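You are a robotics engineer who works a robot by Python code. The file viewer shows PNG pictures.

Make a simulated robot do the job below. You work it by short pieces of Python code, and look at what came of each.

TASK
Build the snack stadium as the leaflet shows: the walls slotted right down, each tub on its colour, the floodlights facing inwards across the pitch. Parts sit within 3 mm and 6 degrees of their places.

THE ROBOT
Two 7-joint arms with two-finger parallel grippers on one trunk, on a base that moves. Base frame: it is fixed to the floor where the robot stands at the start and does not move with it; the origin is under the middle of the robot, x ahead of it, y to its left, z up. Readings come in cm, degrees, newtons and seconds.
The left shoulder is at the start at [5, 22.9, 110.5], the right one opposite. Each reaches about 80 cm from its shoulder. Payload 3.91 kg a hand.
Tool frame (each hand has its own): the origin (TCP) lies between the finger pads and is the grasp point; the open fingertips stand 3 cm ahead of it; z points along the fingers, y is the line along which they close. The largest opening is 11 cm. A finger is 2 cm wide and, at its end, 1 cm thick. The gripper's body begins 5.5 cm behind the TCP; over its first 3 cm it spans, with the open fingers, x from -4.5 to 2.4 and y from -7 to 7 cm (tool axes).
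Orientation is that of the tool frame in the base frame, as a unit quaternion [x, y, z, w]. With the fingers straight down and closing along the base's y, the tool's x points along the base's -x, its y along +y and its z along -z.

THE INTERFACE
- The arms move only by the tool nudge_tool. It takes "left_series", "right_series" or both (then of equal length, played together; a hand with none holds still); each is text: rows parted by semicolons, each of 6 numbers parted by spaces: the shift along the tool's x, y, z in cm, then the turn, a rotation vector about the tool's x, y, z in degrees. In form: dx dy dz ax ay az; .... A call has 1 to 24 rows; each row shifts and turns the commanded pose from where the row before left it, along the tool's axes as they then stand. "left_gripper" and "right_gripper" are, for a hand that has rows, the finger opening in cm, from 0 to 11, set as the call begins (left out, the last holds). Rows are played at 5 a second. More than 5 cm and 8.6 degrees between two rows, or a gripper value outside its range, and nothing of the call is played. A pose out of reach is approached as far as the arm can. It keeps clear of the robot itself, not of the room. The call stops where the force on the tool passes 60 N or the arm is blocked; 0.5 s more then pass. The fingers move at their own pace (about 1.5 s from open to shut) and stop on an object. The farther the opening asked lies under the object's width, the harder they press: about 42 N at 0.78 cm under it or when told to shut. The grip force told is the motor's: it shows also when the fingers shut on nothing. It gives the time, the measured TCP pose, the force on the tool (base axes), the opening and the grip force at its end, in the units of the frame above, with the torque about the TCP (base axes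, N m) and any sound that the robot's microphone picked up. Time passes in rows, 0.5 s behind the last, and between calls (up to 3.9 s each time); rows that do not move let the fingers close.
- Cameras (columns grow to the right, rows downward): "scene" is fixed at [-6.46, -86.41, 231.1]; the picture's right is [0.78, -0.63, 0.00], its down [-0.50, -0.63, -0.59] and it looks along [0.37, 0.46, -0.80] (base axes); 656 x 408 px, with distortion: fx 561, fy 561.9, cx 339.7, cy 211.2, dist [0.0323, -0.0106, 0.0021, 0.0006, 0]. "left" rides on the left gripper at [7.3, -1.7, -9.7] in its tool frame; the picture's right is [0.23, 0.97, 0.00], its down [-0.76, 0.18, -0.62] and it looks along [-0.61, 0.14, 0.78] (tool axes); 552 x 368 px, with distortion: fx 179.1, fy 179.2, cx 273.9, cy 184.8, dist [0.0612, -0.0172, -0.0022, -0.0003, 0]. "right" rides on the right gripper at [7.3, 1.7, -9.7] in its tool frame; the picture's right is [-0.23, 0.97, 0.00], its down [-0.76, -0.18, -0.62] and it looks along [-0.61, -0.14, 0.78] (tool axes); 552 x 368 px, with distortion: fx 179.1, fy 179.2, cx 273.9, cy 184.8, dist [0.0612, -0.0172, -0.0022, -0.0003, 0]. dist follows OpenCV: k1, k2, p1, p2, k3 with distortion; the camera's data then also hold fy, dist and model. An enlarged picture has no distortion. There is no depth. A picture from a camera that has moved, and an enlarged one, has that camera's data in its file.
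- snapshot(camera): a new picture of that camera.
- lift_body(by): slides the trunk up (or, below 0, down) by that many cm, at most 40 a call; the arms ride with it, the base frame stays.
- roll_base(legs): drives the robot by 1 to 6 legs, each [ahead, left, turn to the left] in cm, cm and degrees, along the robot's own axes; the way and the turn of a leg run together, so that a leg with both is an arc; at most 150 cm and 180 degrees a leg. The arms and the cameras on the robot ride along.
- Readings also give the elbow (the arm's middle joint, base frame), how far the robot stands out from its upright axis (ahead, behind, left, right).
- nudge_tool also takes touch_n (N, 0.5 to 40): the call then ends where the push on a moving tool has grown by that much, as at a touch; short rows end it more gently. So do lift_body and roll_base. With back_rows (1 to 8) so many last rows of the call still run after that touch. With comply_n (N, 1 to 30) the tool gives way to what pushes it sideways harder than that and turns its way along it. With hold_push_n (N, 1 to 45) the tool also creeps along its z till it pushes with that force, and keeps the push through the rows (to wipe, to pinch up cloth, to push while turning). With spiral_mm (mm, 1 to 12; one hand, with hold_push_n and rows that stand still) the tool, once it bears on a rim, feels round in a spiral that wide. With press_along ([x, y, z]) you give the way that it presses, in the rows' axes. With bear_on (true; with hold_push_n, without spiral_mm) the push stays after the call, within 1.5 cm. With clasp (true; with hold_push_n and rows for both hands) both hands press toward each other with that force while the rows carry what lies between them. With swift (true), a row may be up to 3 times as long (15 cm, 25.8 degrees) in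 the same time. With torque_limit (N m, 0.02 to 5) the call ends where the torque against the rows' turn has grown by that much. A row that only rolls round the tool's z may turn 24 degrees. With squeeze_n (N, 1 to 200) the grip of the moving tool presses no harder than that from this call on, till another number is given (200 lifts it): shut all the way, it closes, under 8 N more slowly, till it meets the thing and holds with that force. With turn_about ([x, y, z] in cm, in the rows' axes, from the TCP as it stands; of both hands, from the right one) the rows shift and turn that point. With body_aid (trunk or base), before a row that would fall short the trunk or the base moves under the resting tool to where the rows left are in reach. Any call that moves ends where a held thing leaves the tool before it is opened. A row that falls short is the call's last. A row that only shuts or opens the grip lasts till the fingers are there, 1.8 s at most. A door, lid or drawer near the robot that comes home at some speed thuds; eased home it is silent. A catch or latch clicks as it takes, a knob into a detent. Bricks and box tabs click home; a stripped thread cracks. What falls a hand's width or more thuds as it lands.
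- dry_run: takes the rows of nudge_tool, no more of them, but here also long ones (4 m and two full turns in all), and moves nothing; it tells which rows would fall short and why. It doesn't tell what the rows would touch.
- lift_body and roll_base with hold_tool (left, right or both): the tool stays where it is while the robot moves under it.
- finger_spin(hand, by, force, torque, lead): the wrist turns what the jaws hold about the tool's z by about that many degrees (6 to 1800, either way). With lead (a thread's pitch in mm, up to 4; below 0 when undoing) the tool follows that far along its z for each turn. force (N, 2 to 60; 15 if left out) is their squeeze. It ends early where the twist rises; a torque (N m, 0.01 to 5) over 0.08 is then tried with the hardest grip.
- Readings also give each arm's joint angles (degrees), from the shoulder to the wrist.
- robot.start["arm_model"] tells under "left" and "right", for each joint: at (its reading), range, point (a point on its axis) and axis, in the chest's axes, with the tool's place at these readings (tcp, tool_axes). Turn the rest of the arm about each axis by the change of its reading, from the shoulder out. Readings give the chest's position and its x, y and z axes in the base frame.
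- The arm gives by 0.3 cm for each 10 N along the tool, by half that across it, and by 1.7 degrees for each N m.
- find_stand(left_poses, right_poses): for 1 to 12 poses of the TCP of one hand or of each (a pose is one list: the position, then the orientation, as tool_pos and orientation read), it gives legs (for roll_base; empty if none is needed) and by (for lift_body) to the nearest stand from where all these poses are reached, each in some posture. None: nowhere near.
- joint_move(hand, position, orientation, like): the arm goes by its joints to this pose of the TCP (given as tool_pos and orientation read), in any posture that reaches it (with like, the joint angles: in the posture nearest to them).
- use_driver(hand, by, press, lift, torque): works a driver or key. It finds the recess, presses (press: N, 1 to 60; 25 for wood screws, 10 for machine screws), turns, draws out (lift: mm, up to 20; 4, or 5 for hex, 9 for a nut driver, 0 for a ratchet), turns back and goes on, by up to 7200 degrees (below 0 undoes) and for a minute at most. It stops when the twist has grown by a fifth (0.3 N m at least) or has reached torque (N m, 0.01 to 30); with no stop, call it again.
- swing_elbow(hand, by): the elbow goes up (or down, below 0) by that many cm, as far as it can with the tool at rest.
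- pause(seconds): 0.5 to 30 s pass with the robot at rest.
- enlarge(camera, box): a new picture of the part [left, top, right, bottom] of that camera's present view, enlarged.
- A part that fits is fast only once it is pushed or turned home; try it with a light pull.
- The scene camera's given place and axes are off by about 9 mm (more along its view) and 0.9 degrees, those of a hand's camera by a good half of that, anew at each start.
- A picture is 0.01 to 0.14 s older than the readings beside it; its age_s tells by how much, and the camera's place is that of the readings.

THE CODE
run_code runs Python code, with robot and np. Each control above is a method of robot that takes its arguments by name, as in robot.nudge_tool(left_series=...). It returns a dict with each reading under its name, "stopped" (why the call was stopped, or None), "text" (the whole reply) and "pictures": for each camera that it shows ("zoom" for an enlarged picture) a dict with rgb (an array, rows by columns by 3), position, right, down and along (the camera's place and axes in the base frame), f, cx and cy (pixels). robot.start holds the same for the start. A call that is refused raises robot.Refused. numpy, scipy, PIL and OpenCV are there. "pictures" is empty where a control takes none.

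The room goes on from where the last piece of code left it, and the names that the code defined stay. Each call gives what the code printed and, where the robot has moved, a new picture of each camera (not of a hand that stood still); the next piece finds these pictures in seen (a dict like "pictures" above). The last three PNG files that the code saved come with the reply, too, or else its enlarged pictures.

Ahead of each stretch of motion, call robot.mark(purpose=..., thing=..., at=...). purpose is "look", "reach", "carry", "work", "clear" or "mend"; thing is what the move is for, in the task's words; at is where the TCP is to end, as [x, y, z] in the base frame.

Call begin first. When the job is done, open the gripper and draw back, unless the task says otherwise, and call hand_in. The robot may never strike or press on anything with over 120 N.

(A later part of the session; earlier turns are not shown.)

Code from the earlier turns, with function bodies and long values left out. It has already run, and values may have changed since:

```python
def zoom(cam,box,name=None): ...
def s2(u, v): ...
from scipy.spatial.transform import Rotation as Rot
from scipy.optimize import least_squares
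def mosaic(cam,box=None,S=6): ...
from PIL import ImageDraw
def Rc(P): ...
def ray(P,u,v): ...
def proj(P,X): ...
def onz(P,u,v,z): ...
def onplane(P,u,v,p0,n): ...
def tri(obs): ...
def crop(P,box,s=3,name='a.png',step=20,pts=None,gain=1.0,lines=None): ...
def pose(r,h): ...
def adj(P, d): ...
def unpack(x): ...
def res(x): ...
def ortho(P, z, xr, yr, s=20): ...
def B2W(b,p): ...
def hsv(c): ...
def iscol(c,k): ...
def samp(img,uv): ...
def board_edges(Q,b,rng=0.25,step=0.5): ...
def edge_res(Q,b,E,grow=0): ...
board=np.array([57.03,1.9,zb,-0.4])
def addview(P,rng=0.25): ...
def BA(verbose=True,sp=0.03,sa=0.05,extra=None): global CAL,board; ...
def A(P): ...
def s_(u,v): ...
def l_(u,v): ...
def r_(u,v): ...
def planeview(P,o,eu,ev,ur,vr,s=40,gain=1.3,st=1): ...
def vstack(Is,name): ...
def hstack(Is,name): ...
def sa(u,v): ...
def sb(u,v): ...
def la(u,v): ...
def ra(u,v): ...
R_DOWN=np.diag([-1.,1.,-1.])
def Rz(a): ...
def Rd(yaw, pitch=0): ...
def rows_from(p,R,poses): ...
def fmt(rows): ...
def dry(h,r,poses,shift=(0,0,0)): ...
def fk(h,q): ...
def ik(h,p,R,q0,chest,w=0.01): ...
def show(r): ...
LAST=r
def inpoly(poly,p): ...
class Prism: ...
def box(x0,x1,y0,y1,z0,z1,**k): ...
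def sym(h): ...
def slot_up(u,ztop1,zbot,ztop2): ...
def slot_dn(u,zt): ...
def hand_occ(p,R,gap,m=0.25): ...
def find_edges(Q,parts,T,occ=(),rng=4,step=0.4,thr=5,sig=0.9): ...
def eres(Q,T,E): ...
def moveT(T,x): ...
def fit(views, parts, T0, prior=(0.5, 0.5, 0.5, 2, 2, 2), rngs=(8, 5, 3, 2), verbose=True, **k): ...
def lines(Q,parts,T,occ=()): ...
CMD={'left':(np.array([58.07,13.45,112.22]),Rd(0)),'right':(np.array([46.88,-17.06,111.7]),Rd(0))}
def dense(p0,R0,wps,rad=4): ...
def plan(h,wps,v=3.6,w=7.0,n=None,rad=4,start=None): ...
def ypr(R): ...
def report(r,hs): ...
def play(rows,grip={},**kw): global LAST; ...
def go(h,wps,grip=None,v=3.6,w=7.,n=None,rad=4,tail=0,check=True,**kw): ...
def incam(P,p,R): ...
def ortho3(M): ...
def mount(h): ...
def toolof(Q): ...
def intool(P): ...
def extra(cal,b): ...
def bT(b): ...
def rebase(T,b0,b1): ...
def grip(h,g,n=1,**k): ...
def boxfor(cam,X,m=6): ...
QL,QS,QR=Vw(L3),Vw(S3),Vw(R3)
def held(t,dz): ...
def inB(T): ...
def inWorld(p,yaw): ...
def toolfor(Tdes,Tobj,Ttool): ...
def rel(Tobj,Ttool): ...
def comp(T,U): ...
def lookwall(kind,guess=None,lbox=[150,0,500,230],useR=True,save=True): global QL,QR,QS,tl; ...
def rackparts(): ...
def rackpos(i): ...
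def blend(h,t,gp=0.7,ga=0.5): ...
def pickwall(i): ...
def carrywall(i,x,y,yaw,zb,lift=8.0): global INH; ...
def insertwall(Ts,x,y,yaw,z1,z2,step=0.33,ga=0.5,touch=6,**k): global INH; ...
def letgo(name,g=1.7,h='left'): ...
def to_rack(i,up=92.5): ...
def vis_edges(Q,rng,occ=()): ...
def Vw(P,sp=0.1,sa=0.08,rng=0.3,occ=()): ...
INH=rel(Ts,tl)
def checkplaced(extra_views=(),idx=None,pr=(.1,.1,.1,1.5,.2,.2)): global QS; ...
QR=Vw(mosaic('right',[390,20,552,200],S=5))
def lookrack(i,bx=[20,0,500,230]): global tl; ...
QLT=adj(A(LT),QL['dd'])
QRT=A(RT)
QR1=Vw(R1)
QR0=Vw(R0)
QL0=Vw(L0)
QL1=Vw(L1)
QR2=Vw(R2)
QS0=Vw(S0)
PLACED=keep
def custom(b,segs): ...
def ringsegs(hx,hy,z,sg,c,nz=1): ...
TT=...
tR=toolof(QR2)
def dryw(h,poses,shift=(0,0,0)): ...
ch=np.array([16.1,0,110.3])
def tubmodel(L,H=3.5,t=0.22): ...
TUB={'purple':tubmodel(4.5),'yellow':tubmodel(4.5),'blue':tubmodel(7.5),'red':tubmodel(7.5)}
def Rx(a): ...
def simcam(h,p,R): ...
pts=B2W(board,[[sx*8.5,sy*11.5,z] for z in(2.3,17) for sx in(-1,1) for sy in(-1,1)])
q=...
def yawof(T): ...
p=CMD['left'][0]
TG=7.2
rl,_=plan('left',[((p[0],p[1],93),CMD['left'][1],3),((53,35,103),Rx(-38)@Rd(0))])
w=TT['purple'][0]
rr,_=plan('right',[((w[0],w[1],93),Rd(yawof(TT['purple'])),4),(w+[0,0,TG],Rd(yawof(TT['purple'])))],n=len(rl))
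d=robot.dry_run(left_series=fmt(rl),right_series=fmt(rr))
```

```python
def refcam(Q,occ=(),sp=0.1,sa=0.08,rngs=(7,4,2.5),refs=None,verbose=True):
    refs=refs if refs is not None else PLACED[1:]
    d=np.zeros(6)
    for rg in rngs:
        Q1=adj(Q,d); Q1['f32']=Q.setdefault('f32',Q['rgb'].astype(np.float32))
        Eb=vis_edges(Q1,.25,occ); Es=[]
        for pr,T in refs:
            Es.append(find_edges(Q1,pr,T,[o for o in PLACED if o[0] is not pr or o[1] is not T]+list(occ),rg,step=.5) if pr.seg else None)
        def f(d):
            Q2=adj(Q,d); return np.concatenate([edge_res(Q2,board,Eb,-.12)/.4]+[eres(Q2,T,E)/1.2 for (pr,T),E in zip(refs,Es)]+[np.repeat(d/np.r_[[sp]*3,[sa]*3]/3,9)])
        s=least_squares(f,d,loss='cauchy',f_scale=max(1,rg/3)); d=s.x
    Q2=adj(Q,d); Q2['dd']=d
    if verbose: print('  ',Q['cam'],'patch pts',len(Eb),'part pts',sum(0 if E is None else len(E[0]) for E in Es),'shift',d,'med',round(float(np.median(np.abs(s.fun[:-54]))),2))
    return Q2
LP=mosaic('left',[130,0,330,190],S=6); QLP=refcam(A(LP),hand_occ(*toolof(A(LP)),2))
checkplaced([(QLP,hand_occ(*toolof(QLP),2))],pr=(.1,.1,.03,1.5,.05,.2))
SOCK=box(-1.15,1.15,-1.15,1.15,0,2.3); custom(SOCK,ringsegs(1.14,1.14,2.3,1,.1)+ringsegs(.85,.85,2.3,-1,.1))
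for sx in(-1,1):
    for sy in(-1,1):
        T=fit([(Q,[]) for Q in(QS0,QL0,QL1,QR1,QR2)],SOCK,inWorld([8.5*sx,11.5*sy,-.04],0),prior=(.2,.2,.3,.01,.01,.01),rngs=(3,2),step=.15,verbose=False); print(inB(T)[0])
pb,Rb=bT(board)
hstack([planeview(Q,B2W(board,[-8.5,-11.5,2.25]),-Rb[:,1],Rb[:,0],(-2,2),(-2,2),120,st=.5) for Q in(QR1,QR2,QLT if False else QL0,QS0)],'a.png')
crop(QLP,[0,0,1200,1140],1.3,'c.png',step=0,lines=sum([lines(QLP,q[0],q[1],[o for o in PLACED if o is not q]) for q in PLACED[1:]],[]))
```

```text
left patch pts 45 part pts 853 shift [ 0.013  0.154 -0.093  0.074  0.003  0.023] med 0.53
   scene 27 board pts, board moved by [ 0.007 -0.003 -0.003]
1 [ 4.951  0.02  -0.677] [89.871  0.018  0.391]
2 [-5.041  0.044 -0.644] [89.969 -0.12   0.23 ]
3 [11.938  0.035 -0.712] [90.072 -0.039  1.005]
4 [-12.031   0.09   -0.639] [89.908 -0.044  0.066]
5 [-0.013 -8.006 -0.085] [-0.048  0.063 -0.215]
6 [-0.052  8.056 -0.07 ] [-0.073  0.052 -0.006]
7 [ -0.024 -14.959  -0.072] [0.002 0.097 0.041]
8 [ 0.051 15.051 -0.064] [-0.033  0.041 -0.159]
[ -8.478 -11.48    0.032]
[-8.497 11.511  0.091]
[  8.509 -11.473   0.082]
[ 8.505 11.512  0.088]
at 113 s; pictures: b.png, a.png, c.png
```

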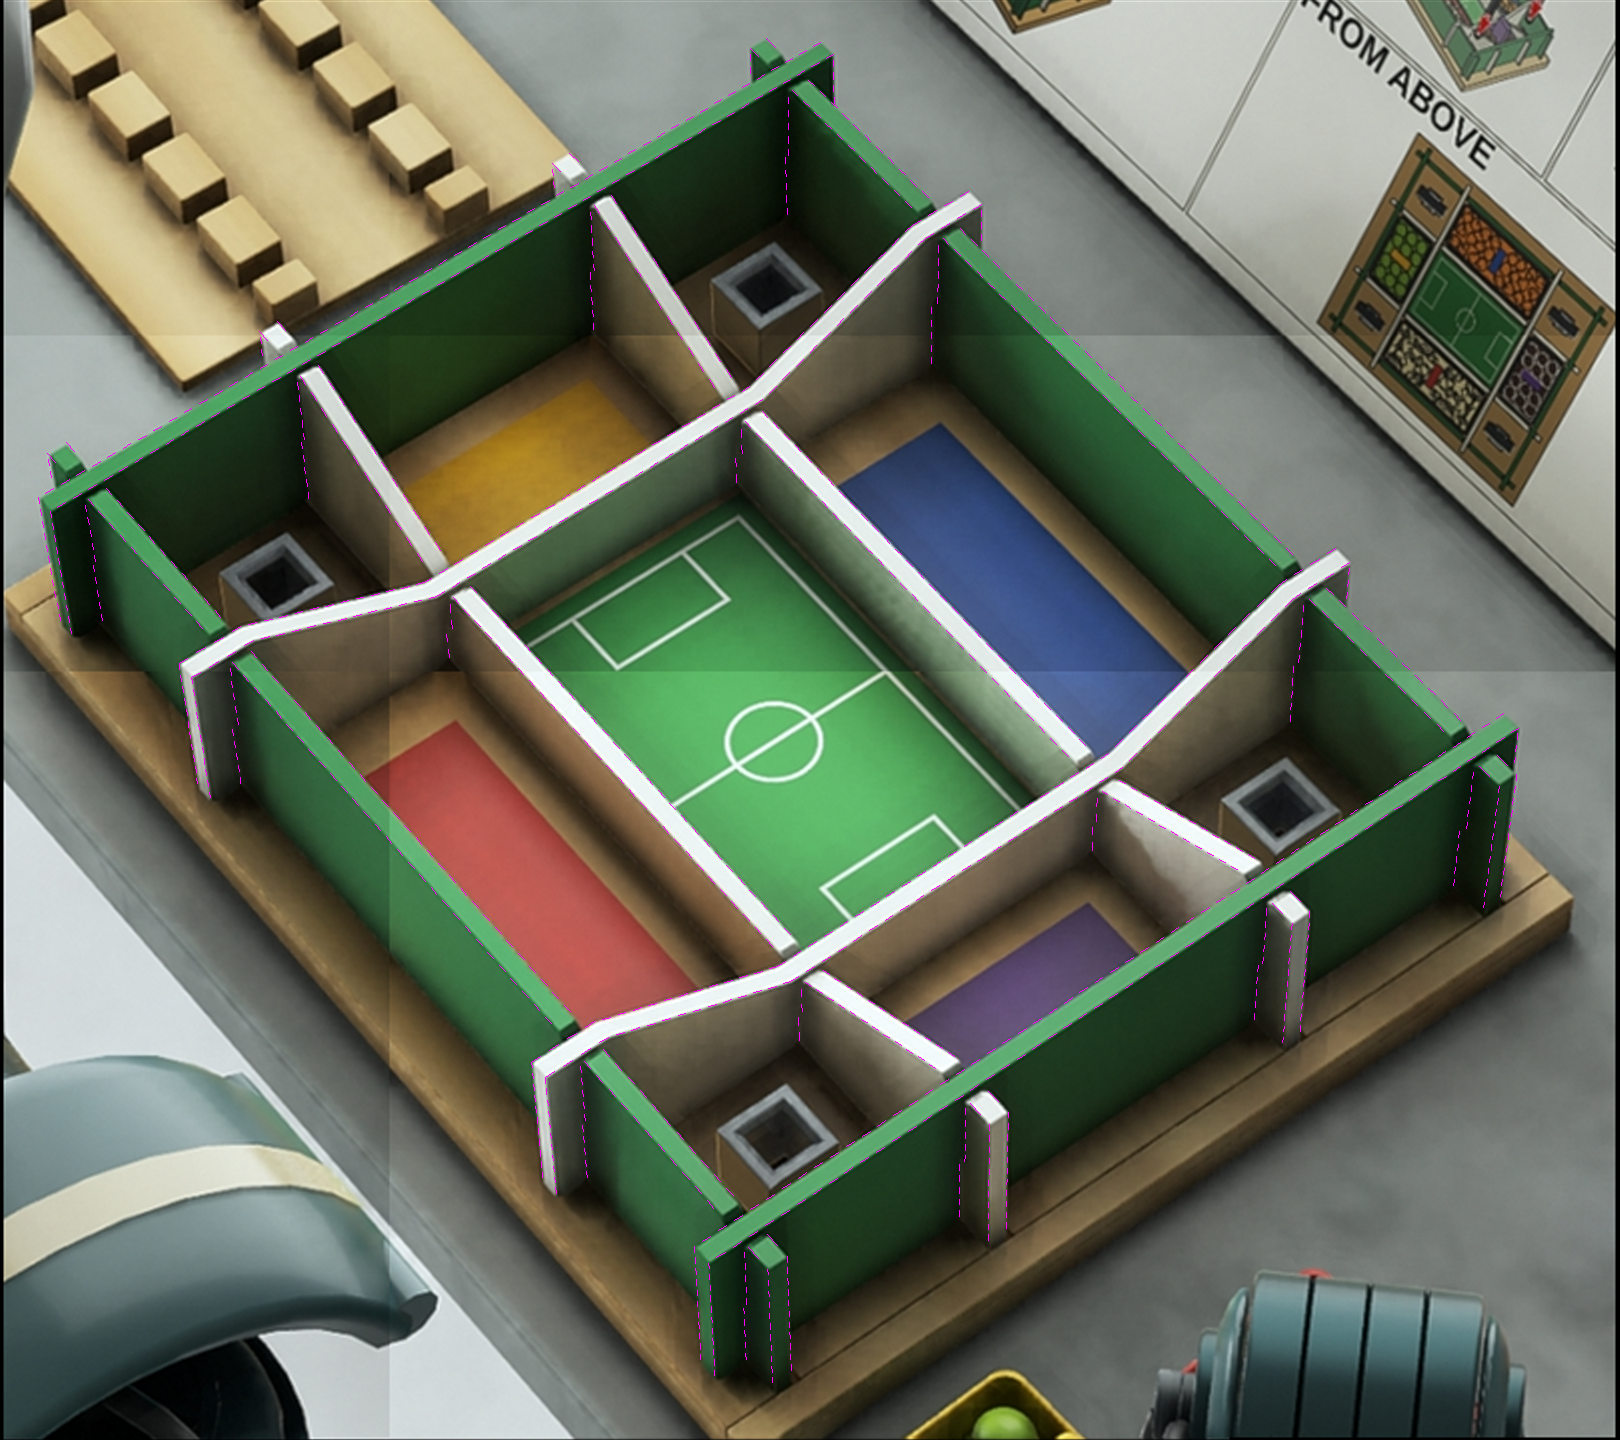

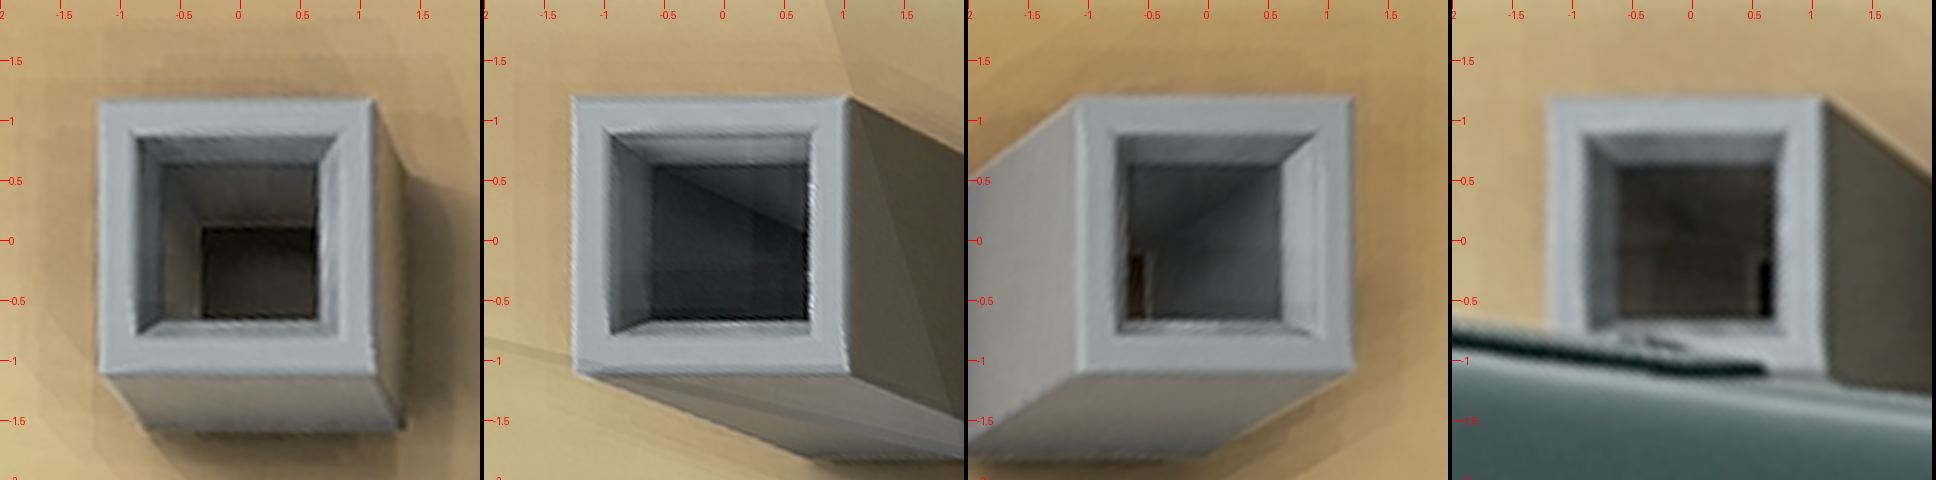

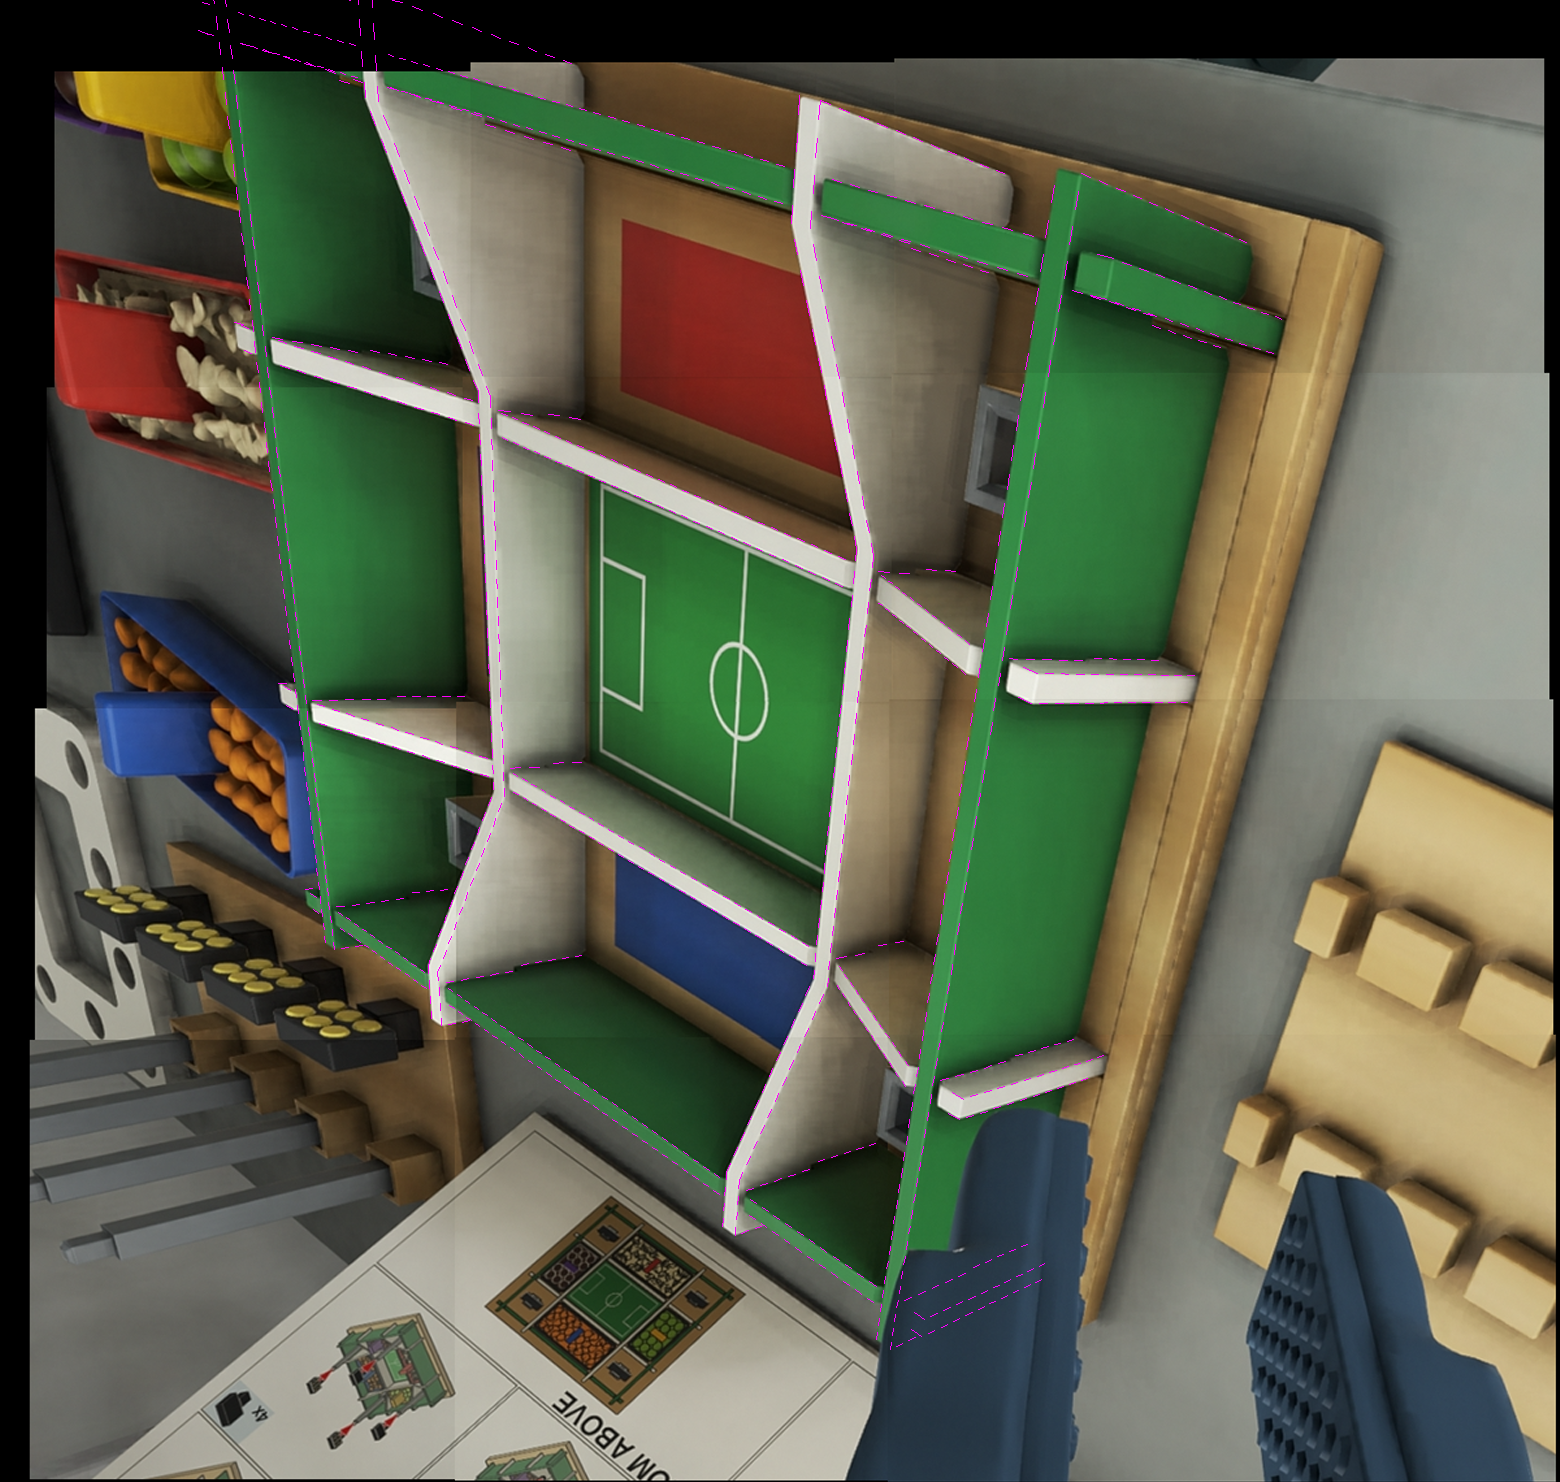

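```python
for sx in(-1,1):
    for sy in(-1,1): PLACED.append((SOCK,inWorld([8.5*sx,11.5*sy,.08],0)))
BAY={'purple':(-0.02,-11.48,-90),'yellow':(-0.04,11.55,-90),'blue':(8.48,0.03,0),'red':(-8.54,0.03,0)}
def carrytub(k):
    global INH
    x,y,yw=BAY[k]; p,R=CMD['right']; hov=B2W(board,[x,y,6.55+TG]); Rt=Rd(yw+board[3])
    robot.mark(purpose='carry',thing=k+' tub',at=B2W(board,[x,y,TG]).tolist())
    INH=(np.array([0,0,TG]),R_DOWN)
    return go('right',[((p[0],p[1],96),R,2.5),((hov[0],hov[1],96),Rt,2.0),(hov,Rt)],v=2.7,w=7)
def looktub(k,bx=[40,0,520,230],lb=[130,0,330,190],thr=5):
    global QR,QS,tr,QLP,INH
    P=A(mosaic('right',bx,S=3)); t=toolof(P); g=comp(t,INH)
    oc=hand_occ(*t,1.1,.15)
    QR=refcam(P,oc+[(box(-3.2,3.2,-TUB[k][0].y1-.2,TUB[k][0].y1+.2,-.1,3.7),g)]); tr=toolof(QR)
    print('tool by sight',tr[0],ypr(tr[1]),'cmd',CMD['right'][0],ypr(CMD['right'][1]))
    oc=hand_occ(*tr,1.1,.15); g=comp(tr,INH)
    P=A(mosaic('left',lb,S=5)); oc2=oc+[(box(4,10,-2,4.5,-14,-7),tr),(box(-5,5,-5,5,-30,-12),tr)]
    QLP=refcam(P,hand_occ(*toolof(P),2)+oc2+[(box(-3.2,3.2,-TUB[k][0].y1-.2,TUB[k][0].y1+.2,-.1,3.7),g)])
    T=fit([(QR,oc+PLACED),(QLP,oc2+PLACED)],TUB[k],g,prior=(.2,.1,.1,.3,.5,.3),rngs=(6,4,2.5),step=.25)
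    print('in board',*inB(T)); u=rel(T,tr); print('in tool',u[0],np.degrees(Rot.from_matrix(R_DOWN@u[1]).as_rotvec()))
    W=QR['rgb'].shape[1]
    hstack([crop(QR,[W/2-400,0,W/2+400,690],1.3,None,step=0,lines=lines(QR,TUB[k],T,oc+PLACED)),crop(QLP,[0,0,1000,950],.95,None,step=0,lines=lines(QLP,TUB[k],T,oc2+PLACED))],'a.png')
    return T
r=grip('right',0,squeeze_n=30)
assert 0.7<r['right_finger_gap']<1.3
r=carrytub('purple')
Tt=looktub('purple')
```

```text
right pos [ 45.8  -34.68  85.36] ypr [0.    0.    0.115] | minus cmd [ 0.076  0.076 -0.01 ] [ 0.115  0.    -0.122] | F [0.3, -0.7, -0.1] M [0.01, 0.03, 0.0] gap 1.17 grip 25.9 q [76.0, 89.5, -89.4, 133.0, -99.3, 80.3, -135.7]
stopped: None | time_s: 113.8 | right joints allow a turn about the tool's z of: [300.0, -30.0] | chest [15.93, -0.04, 110.1]
right pos [57.15 -9.93 93.36] ypr [-90.163   0.162  -0.324] | minus cmd [-0.003  0.001 -0.09 ] [0.163 0.324 0.286] | F [-0.2, 0.2, -1.1] M [-0.01, -0.02, 0.01] gap 1.16 grip 25.7 q [89.4, 33.9, -86.3, 109.7, -89.1, 93.2, -13.9]
stopped: None | time_s: 118.3 | right joints allow a turn about the tool's z of: [180.0, -150.0] | chest [16.02, -0.11, 110.85]
   right patch pts 28 part pts 390 shift [ 0.023  0.007 -0.14  -0.103 -0.019 -0.072] med 0.25
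tool by sight [57.159 -9.964 93.488] [-90.306   0.013  -0.193] cmd [57.153 -9.931 93.45 ] [-90.448   0.      0.   ]
   left patch pts 38 part pts 880 shift [ 0.034  0.141 -0.068  0.087 -0.021  0.001] med 0.18
 fit p [57.117 -9.97  86.259] ypr [-90.349  -0.138   0.098] sd [0.012 0.007 0.008 0.133 0.141 0.127] n [106, 129] med [0.66, 0.56]
in board [ -0.056 -11.52    6.559] [-89.9    -0.138   0.098]
in tool [-0.008 -0.018  7.229] [ 0.291 -0.151 -0.043]
at 118 s; pictures: scene, right, a.png
```

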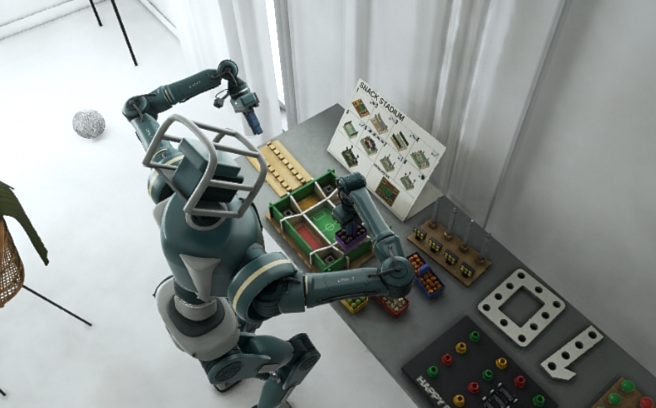

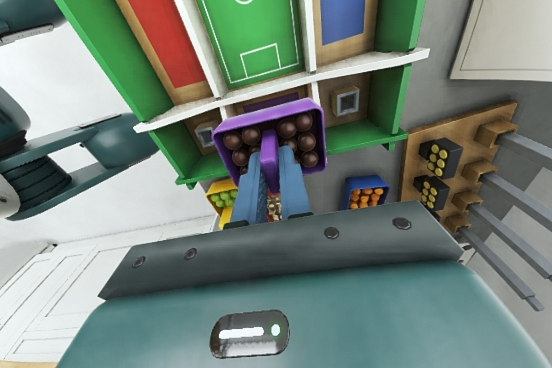

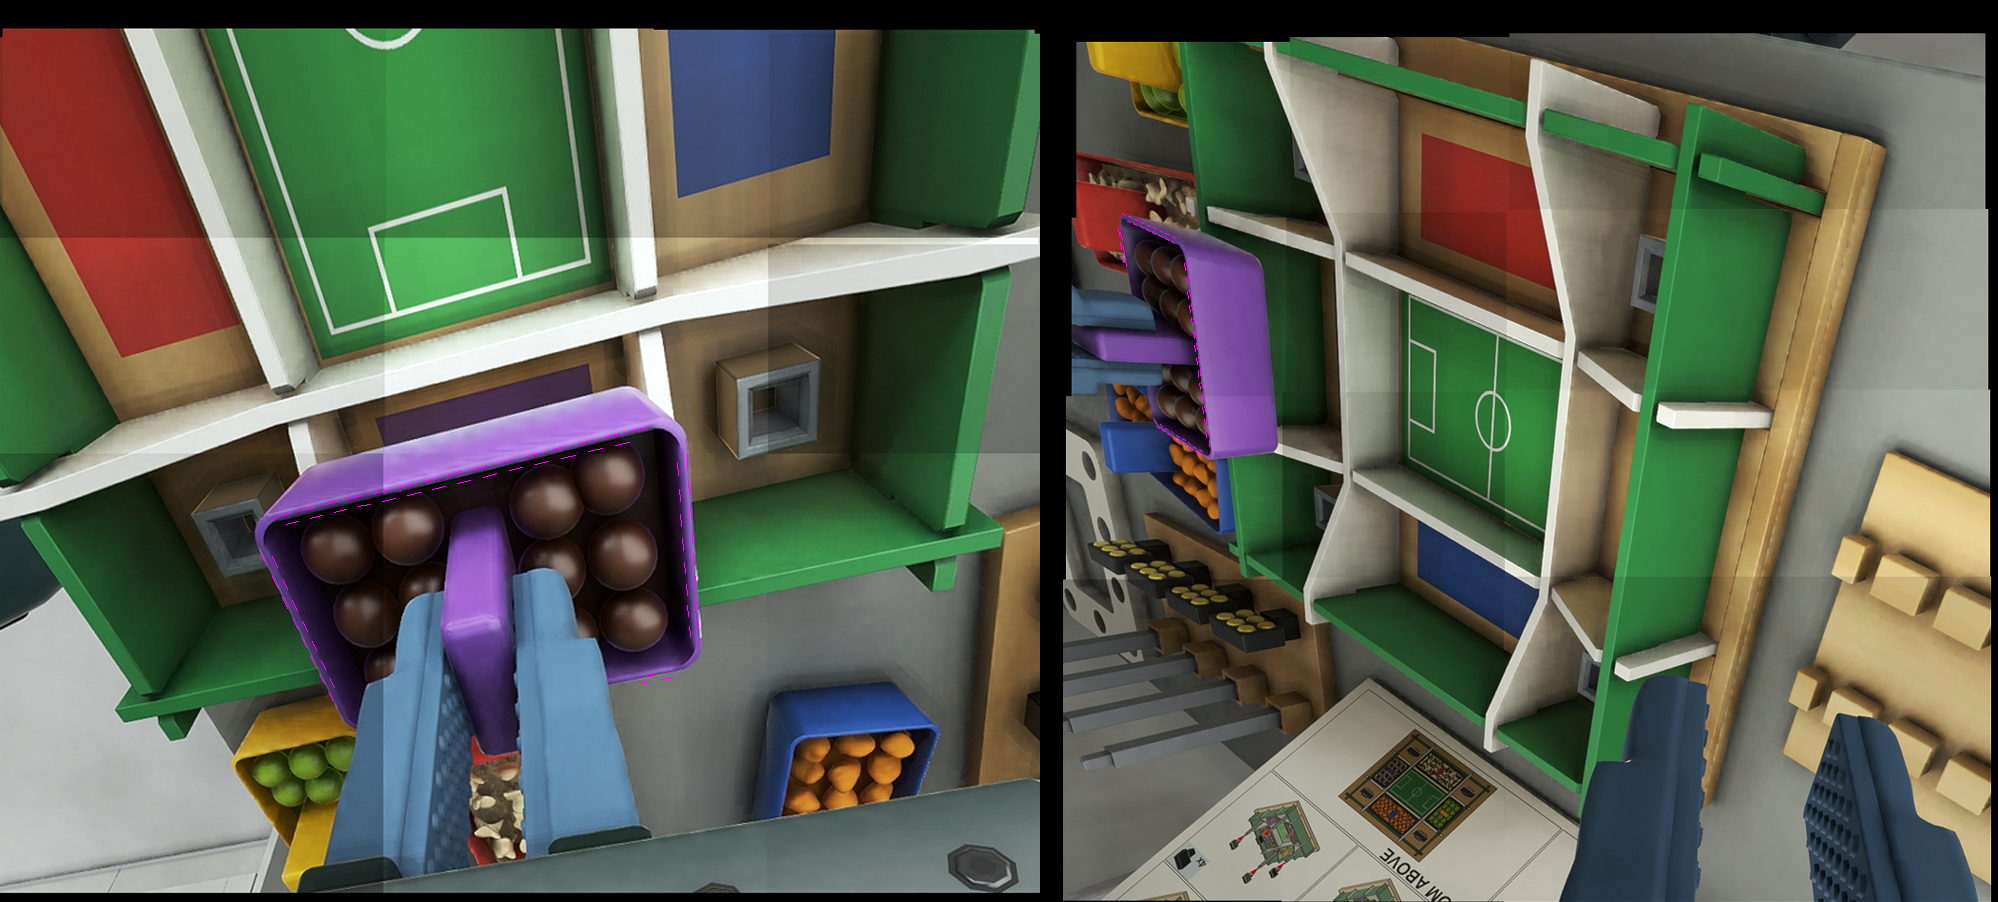

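```python
o=Tt[0]+Tt[1]@[0,0,3.47]
def gridon(I,ur,vr,s,us,vs):
    D=ImageDraw.Draw(I)
    for u in us:
        for y in range(0,I.height,16): D.line([((u-ur[0])*s,y),((u-ur[0])*s,y+5)],fill=(0,255,255))
    for v in vs:
        for x in range(0,I.width,16): D.line([(x,(vr[1]-v)*s),(x+5,(vr[1]-v)*s)],fill=(0,255,255))
    return I
QS=Vw(mosaic('scene',[320,200,390,270]))
hstack([gridon(planeview(Q,o,Tt[1][:,0],Tt[1][:,1],(-4.2,4.2),(-5.5,5.5),75,st=.5),(-4.2,4.2),(-5.5,5.5),75,(-3,3),(-4.5,4.5)) for Q in(QR,QLP,QS)],'a.png')
```

```text
at 118 s; pictures: a.png
```

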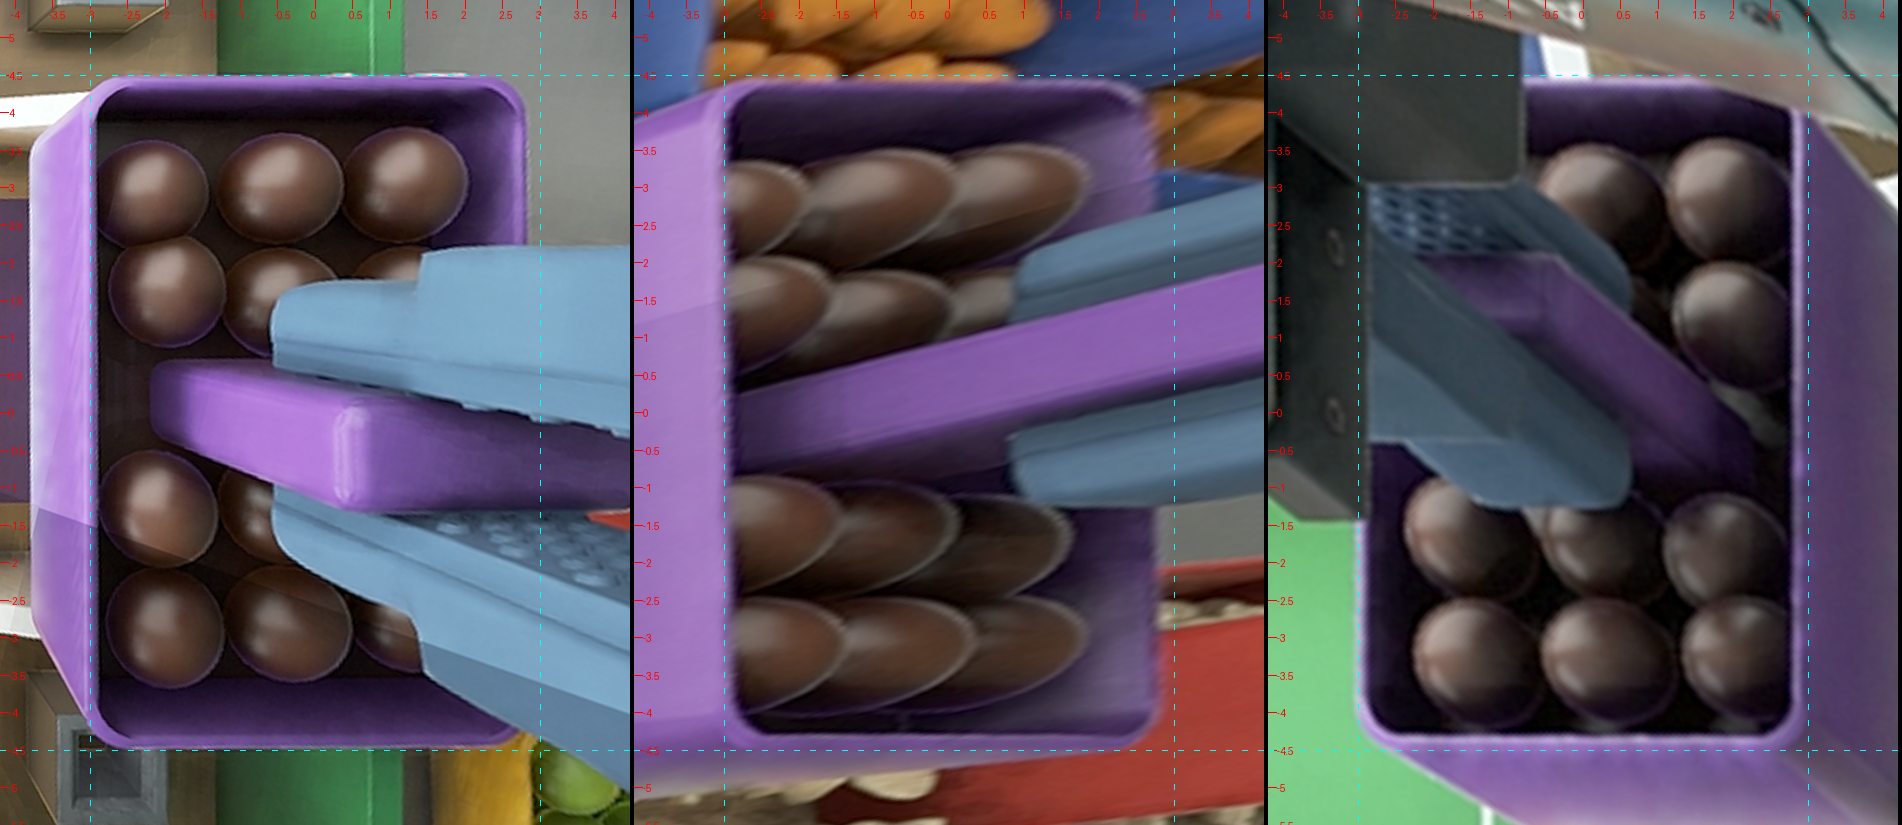

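```python
_fe=find_edges
def find_edges(Q,parts,T,occ=(),rng=4,**k):
    if not isinstance(parts,(list,tuple)): parts=[parts]
    cl=(Q['position']-T[0])@T[1]; ps=[]
    import copy
    for pr in parts:
        if getattr(pr,'sil',False):
            pr=copy.copy(pr); pr.seg=[s for s in pr.seg if min((cl-(s[0]+s[1])/2)@s[2],(cl-(s[0]+s[1])/2)@s[3])<0]
        ps.append(pr)
    if not any(max((cl-(s[0]+s[1])/2)@s[2],(cl-(s[0]+s[1])/2)@s[3])/np.linalg.norm(cl-(s[0]+s[1])/2)>=0.031 for p in ps for s in p.seg): return None
    return _fe(Q,ps,T,occ,rng,**k)
def tubmodel(L,H=3.47,t=0.2):
    ws=[box(2.96-t,2.96,-L,L,0,H),box(-2.96,-2.96+t,-L,L,0,H),box(-2.96,2.96,L-t,L,0,H),box(-2.96,2.96,-L,-L+t,0,H),box(-1.6,1.6,-.6,.6,0,7.05)]
    for w in ws: w.seg=[]
    custom(ws[0],ringsegs(2.96,L,H,1,.7)+ringsegs(2.96-t,L-t,H,-1,.6)); ws[0].sil=True
    return ws
TUB={'purple':tubmodel(4.47),'yellow':tubmodel(4.47),'blue':tubmodel(7.47),'red':tubmodel(7.47)}
oc=hand_occ(*tr,1.1,.15); oc2=oc+[(box(4,10,-2,4.5,-14,-7),tr),(box(-5,5,-5,5,-30,-12),tr)]
Tt=fit([(QR,oc+PLACED),(QLP,oc2+PLACED),(QS,oc2+PLACED)],TUB['purple'],comp(tr,INH),prior=(.2,.1,.1,.2,.3,.3),rngs=(8,5,3),step=.25); print(inB(Tt),rel(Tt,tr)[0])
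def insert(h,T,t,x,y,yaw,z1,z2,step=0.48,touch=6,level=True,**k):
    global INH
    INH=rel(T,t); CMD[h]=t
    pd,Rdes=inWorld([x,y,z1],yaw)
    wd=np.degrees(Rot.from_matrix(Rdes@T[1].T).as_rotvec()); wd=np.sign(wd)*np.maximum(np.abs(wd)-0.15,np.abs(wd)*0.3)
    if not level: wd[:2]=0
    a=toolfor((pd,Rot.from_rotvec(np.radians(wd)).as_matrix()@T[1]),T,t); n=int(np.ceil((z1-z2)/step))
    return play({h:rows_from(*t,[a]+[(a[0]-[0,0,(z1-z2)*(j+1)/n],a[1]) for j in range(n)])},touch_n=touch,**k)
e=inB(Tt)[0]; assert abs(e[0])<.2 and abs(e[1]+11.45)<.15
r=insert('right',Tt,tr,*BAY['purple'],6.25,-0.15,touch=5)
```

```text
fit p [57.092 -9.832 86.223] ypr [-90.21   -0.158  -0.153] sd [0.012 0.008 0.008 0.115 0.154 0.106] n [64, 66, 54] med [0.27, 0.21, 2.42]
(array([ -0.083, -11.382,   6.523]), array([-89.761,  -0.158,  -0.153])) [ 0.13  -0.044  7.265]
right pos [ 57.17 -10.05  86.95] ypr [-90.324   0.081  -0.081] | minus cmd [-0.045  0.019  0.135] [ 0.02  -0.066  0.07 ] | F [-0.1, -0.3, -0.1] M [-0.05, -0.03, 0.03] gap 1.16 grip 26.1 q [83.0, 33.8, -90.7, 108.9, -97.0, 87.5, -14.4]
stopped: stopped in row 15 (right hand): the force on the tool changed by as much as was asked; the commanded pose now lies on the row's line, as far along as the tool got | time_s: 122.0 | right joints allow a turn about the tool's z of: [190.0, -150.0] | stopped in row 15 (right hand): the force on the tool changed by as much as was asked; the commanded pose now lies on the row's line, as far along as the tool got | chest [16.01, -0.11, 110.84]
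at 122 s; pictures: scene, right
```

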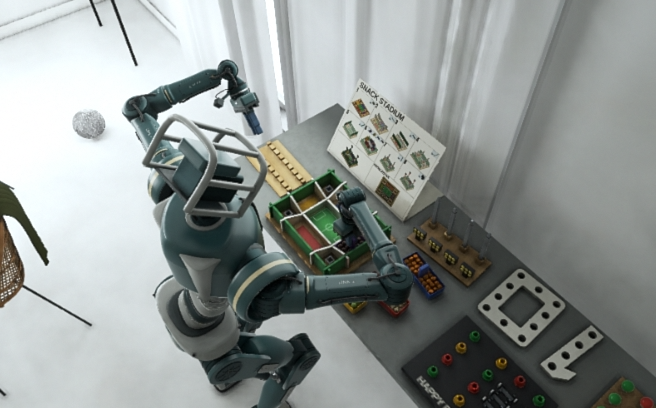

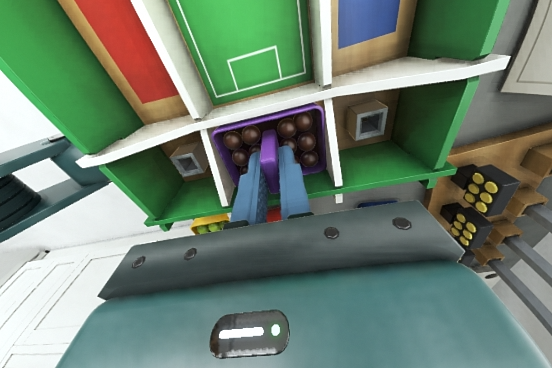

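```python
Tt=looktub('purple')
RM1=mosaic('right',[400,60,552,330],S=5); QRM1=adj(A(RM1),QR['dd'])
e=inB(Tt)[0]; assert abs(e[2])<.15
def to_tub(k):
    p,R=CMD['right']; w=TT[k][0]; Rt=Rd(yawof(TT[k]))
    robot.mark(purpose='reach',thing=k+' tub',at=(w+[0,0,TG]).tolist())
    return go('right',[((p[0],p[1],94),R,3),((w[0],w[1],93.5),Rt,3),(w+[0,0,TG],Rt)],v=3.6,w=8)
CMD['right']=(tr[0]-[0,0,0.03],tr[1])
PLACED+=[(w,Tt) for w in TUB['purple']]
r=letgo('purple tub',2.6,'right')
r=to_tub('yellow')
```

```text
right patch pts 24 part pts 408 shift [ 0.123 -0.042  0.043 -0.134  0.012 -0.019] med 0.26
tool by sight [ 57.253 -10.007  87.033] [-90.233  -0.062  -0.11 ] cmd [ 57.17 -10.05  86.95] [-90.324   0.081  -0.081]
   left patch pts 42 part pts 914 shift [ 0.034  0.138 -0.066  0.084 -0.021  0.   ] med 0.19
 fit p [57.212 -9.863 79.761] ypr [-90.139   0.037  -0.053] sd [0.011 0.008 0.008 0.136 0.135 0.103] n [64, 66] med [0.27, 0.11]
in board [  0.038 -11.412   0.061] [-89.69    0.037  -0.053]
in tool [ 0.152 -0.027  7.272] [0.057 0.099 0.094]
right pos [ 57.17 -10.05  86.95] ypr [-90.324   0.081  -0.081] | minus cmd [-0.083 -0.043 -0.053] [ 0.143 -0.029 -0.091] | F [-1.0, -0.3, 0.1] M [0.02, 0.03, -0.03] gap 2.56 grip 0.1 q [83.0, 33.8, -90.7, 109.0, -97.0, 87.5, -14.4]
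stopped: None | time_s: 122.7 | right joints allow a turn about the tool's z of: [190.0, -150.0] | chest [16.02, -0.11, 110.85]
right pos [ 46.51 -23.12  85.34] ypr [ 1.948 -0.231  0.111] | minus cmd [-0.036  0.126 -0.03 ] [ 0.119 -0.227 -0.196] | F [-0.1, 0.3, -0.3] M [0.02, -0.04, -0.01] gap 2.56 grip 0.1 q [76.5, 67.0, -90.3, 137.0, -103.0, 85.0, -111.4]
stopped: None | time_s: 126.7 | right joints allow a turn about the tool's z of: [280.0, -60.0] | chest [16.14, 0.07, 110.51]
at 127 s; pictures: scene, right, a.png
```

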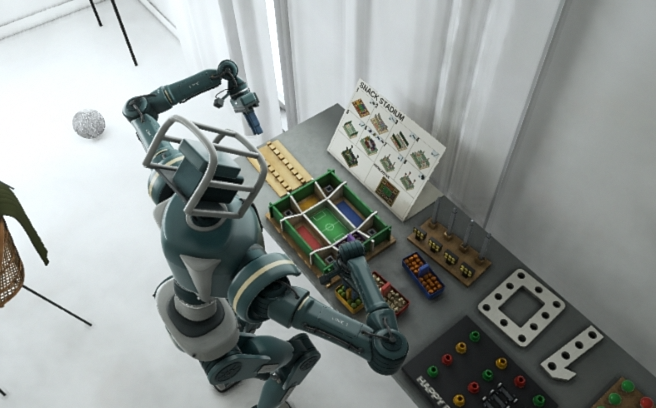

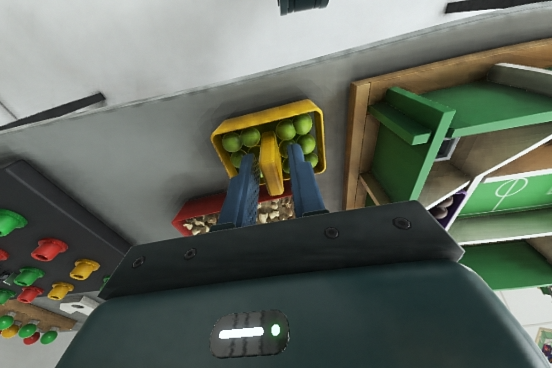

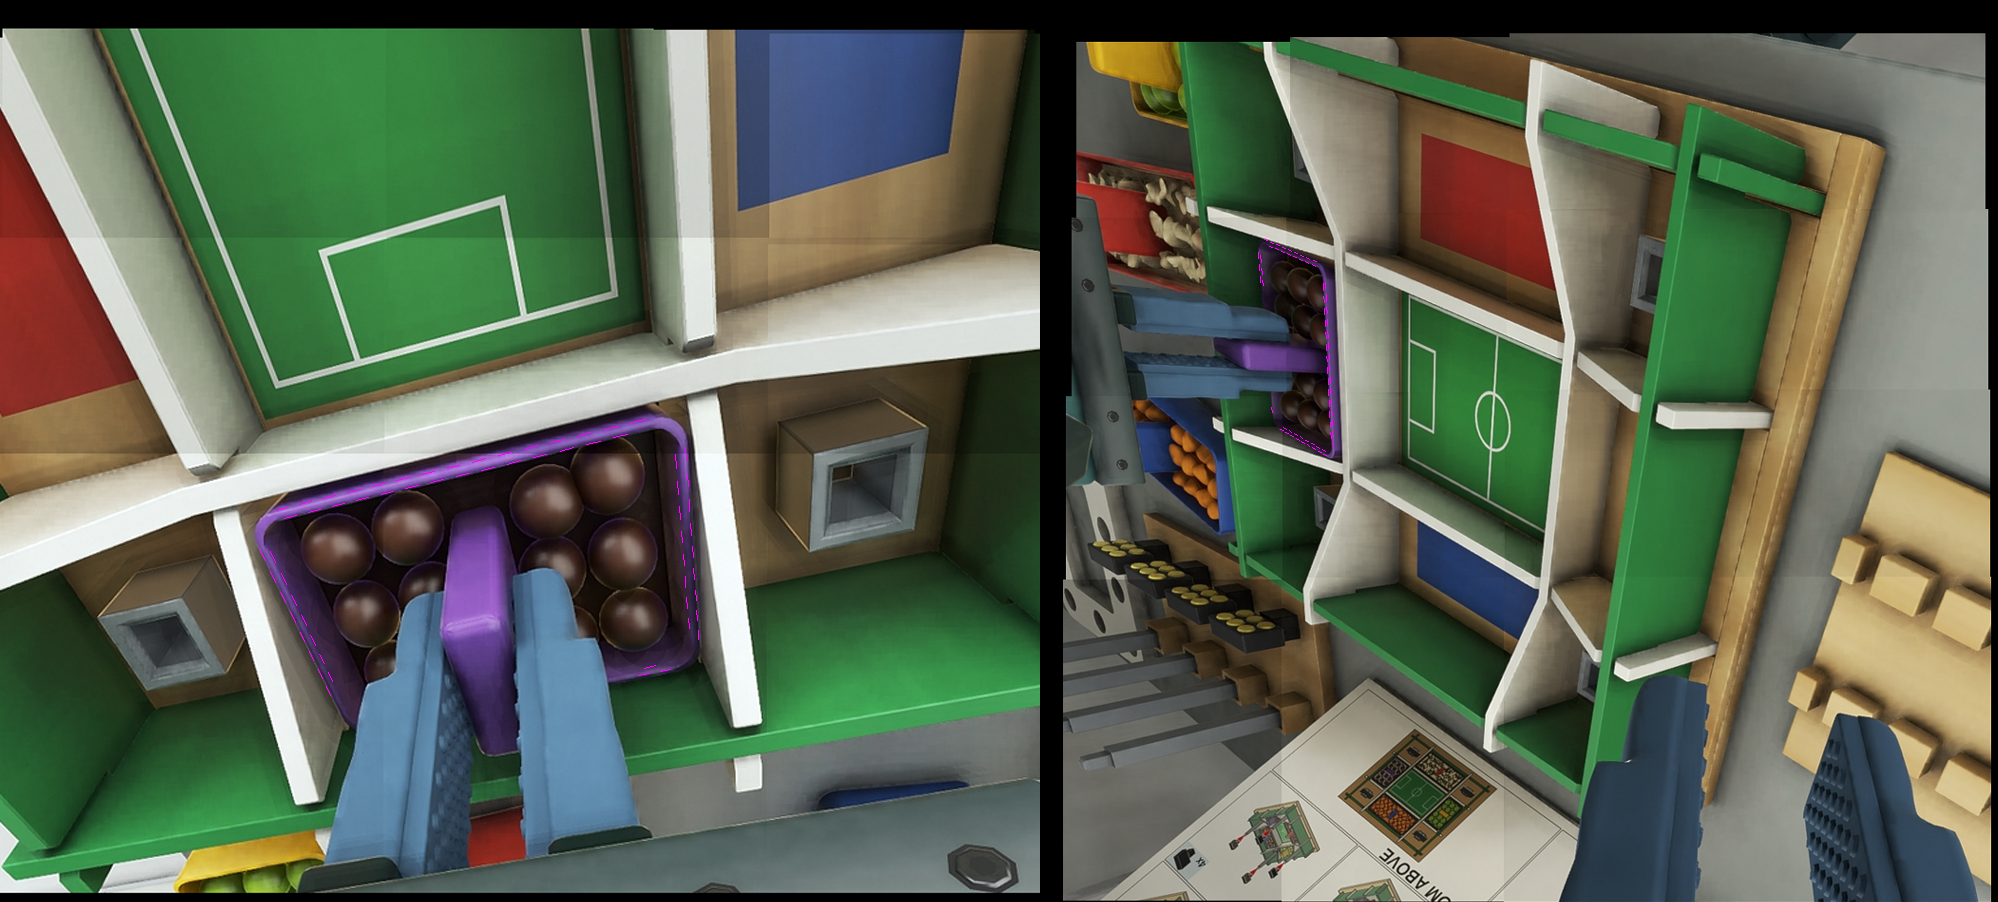

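```python
r=grip('right',0)
assert 0.7<r['right_finger_gap']<1.3
r=carrytub('yellow')
INH=(np.array([0.1,0,TG]),R_DOWN)
Tt=looktub('yellow')
```

```text
right pos [ 46.53 -23.13  85.32] ypr [ 1.948 -0.231  0.111] | minus cmd [-0.016  0.116 -0.05 ] [ 0.119 -0.227 -0.196] | F [0.1, 0.6, -0.9] M [0.06, 0.01, 0.0] gap 1.19 grip 25.7 q [76.5, 67.0, -90.3, 136.9, -103.1, 85.0, -111.4]
stopped: None | time_s: 127.6 | right joints allow a turn about the tool's z of: [280.0, -60.0] | chest [16.15, 0.07, 110.51]
right pos [57.46 13.18 93.31] ypr [-90.648   0.001   0.162] | minus cmd [ 0.146  0.082 -0.14 ] [-0.001 -0.162 -0.2  ] | F [0.6, 0.7, -0.5] M [0.05, -0.01, 0.01] gap 1.18 grip 25.2 q [92.4, -8.5, -89.4, 73.9, -88.1, 90.9, -6.9]
stopped: None | time_s: 132.3 | right joints allow a turn about the tool's z of: [180.0, -160.0] | chest [16.09, -0.04, 110.78]
   right patch pts 14 part pts 483 shift [-0.026  0.037 -0.208  0.072 -0.084 -0.076] med 0.33
tool by sight [57.386 13.129 93.556] [-90.707  -0.052   0.17 ] cmd [57.314 13.098 93.45 ] [-90.448   0.      0.   ]
   left patch pts 25 part pts 632 shift [ 0.033  0.141 -0.069  0.083 -0.023  0.005] med 0.21
 fit p [57.379 13.162 86.369] ypr [-90.452  -0.441   0.567] sd [0.015 0.007 0.008 0.124 0.189 0.098] n [64, 67] med [0.15, 0.26]
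in board [ 0.024 11.614  6.669] [-90.004  -0.441   0.567]
in tool [ 0.04  -0.03   7.187] [ 0.398 -0.388  0.257]
at 132 s; pictures: scene, right, a.png
```

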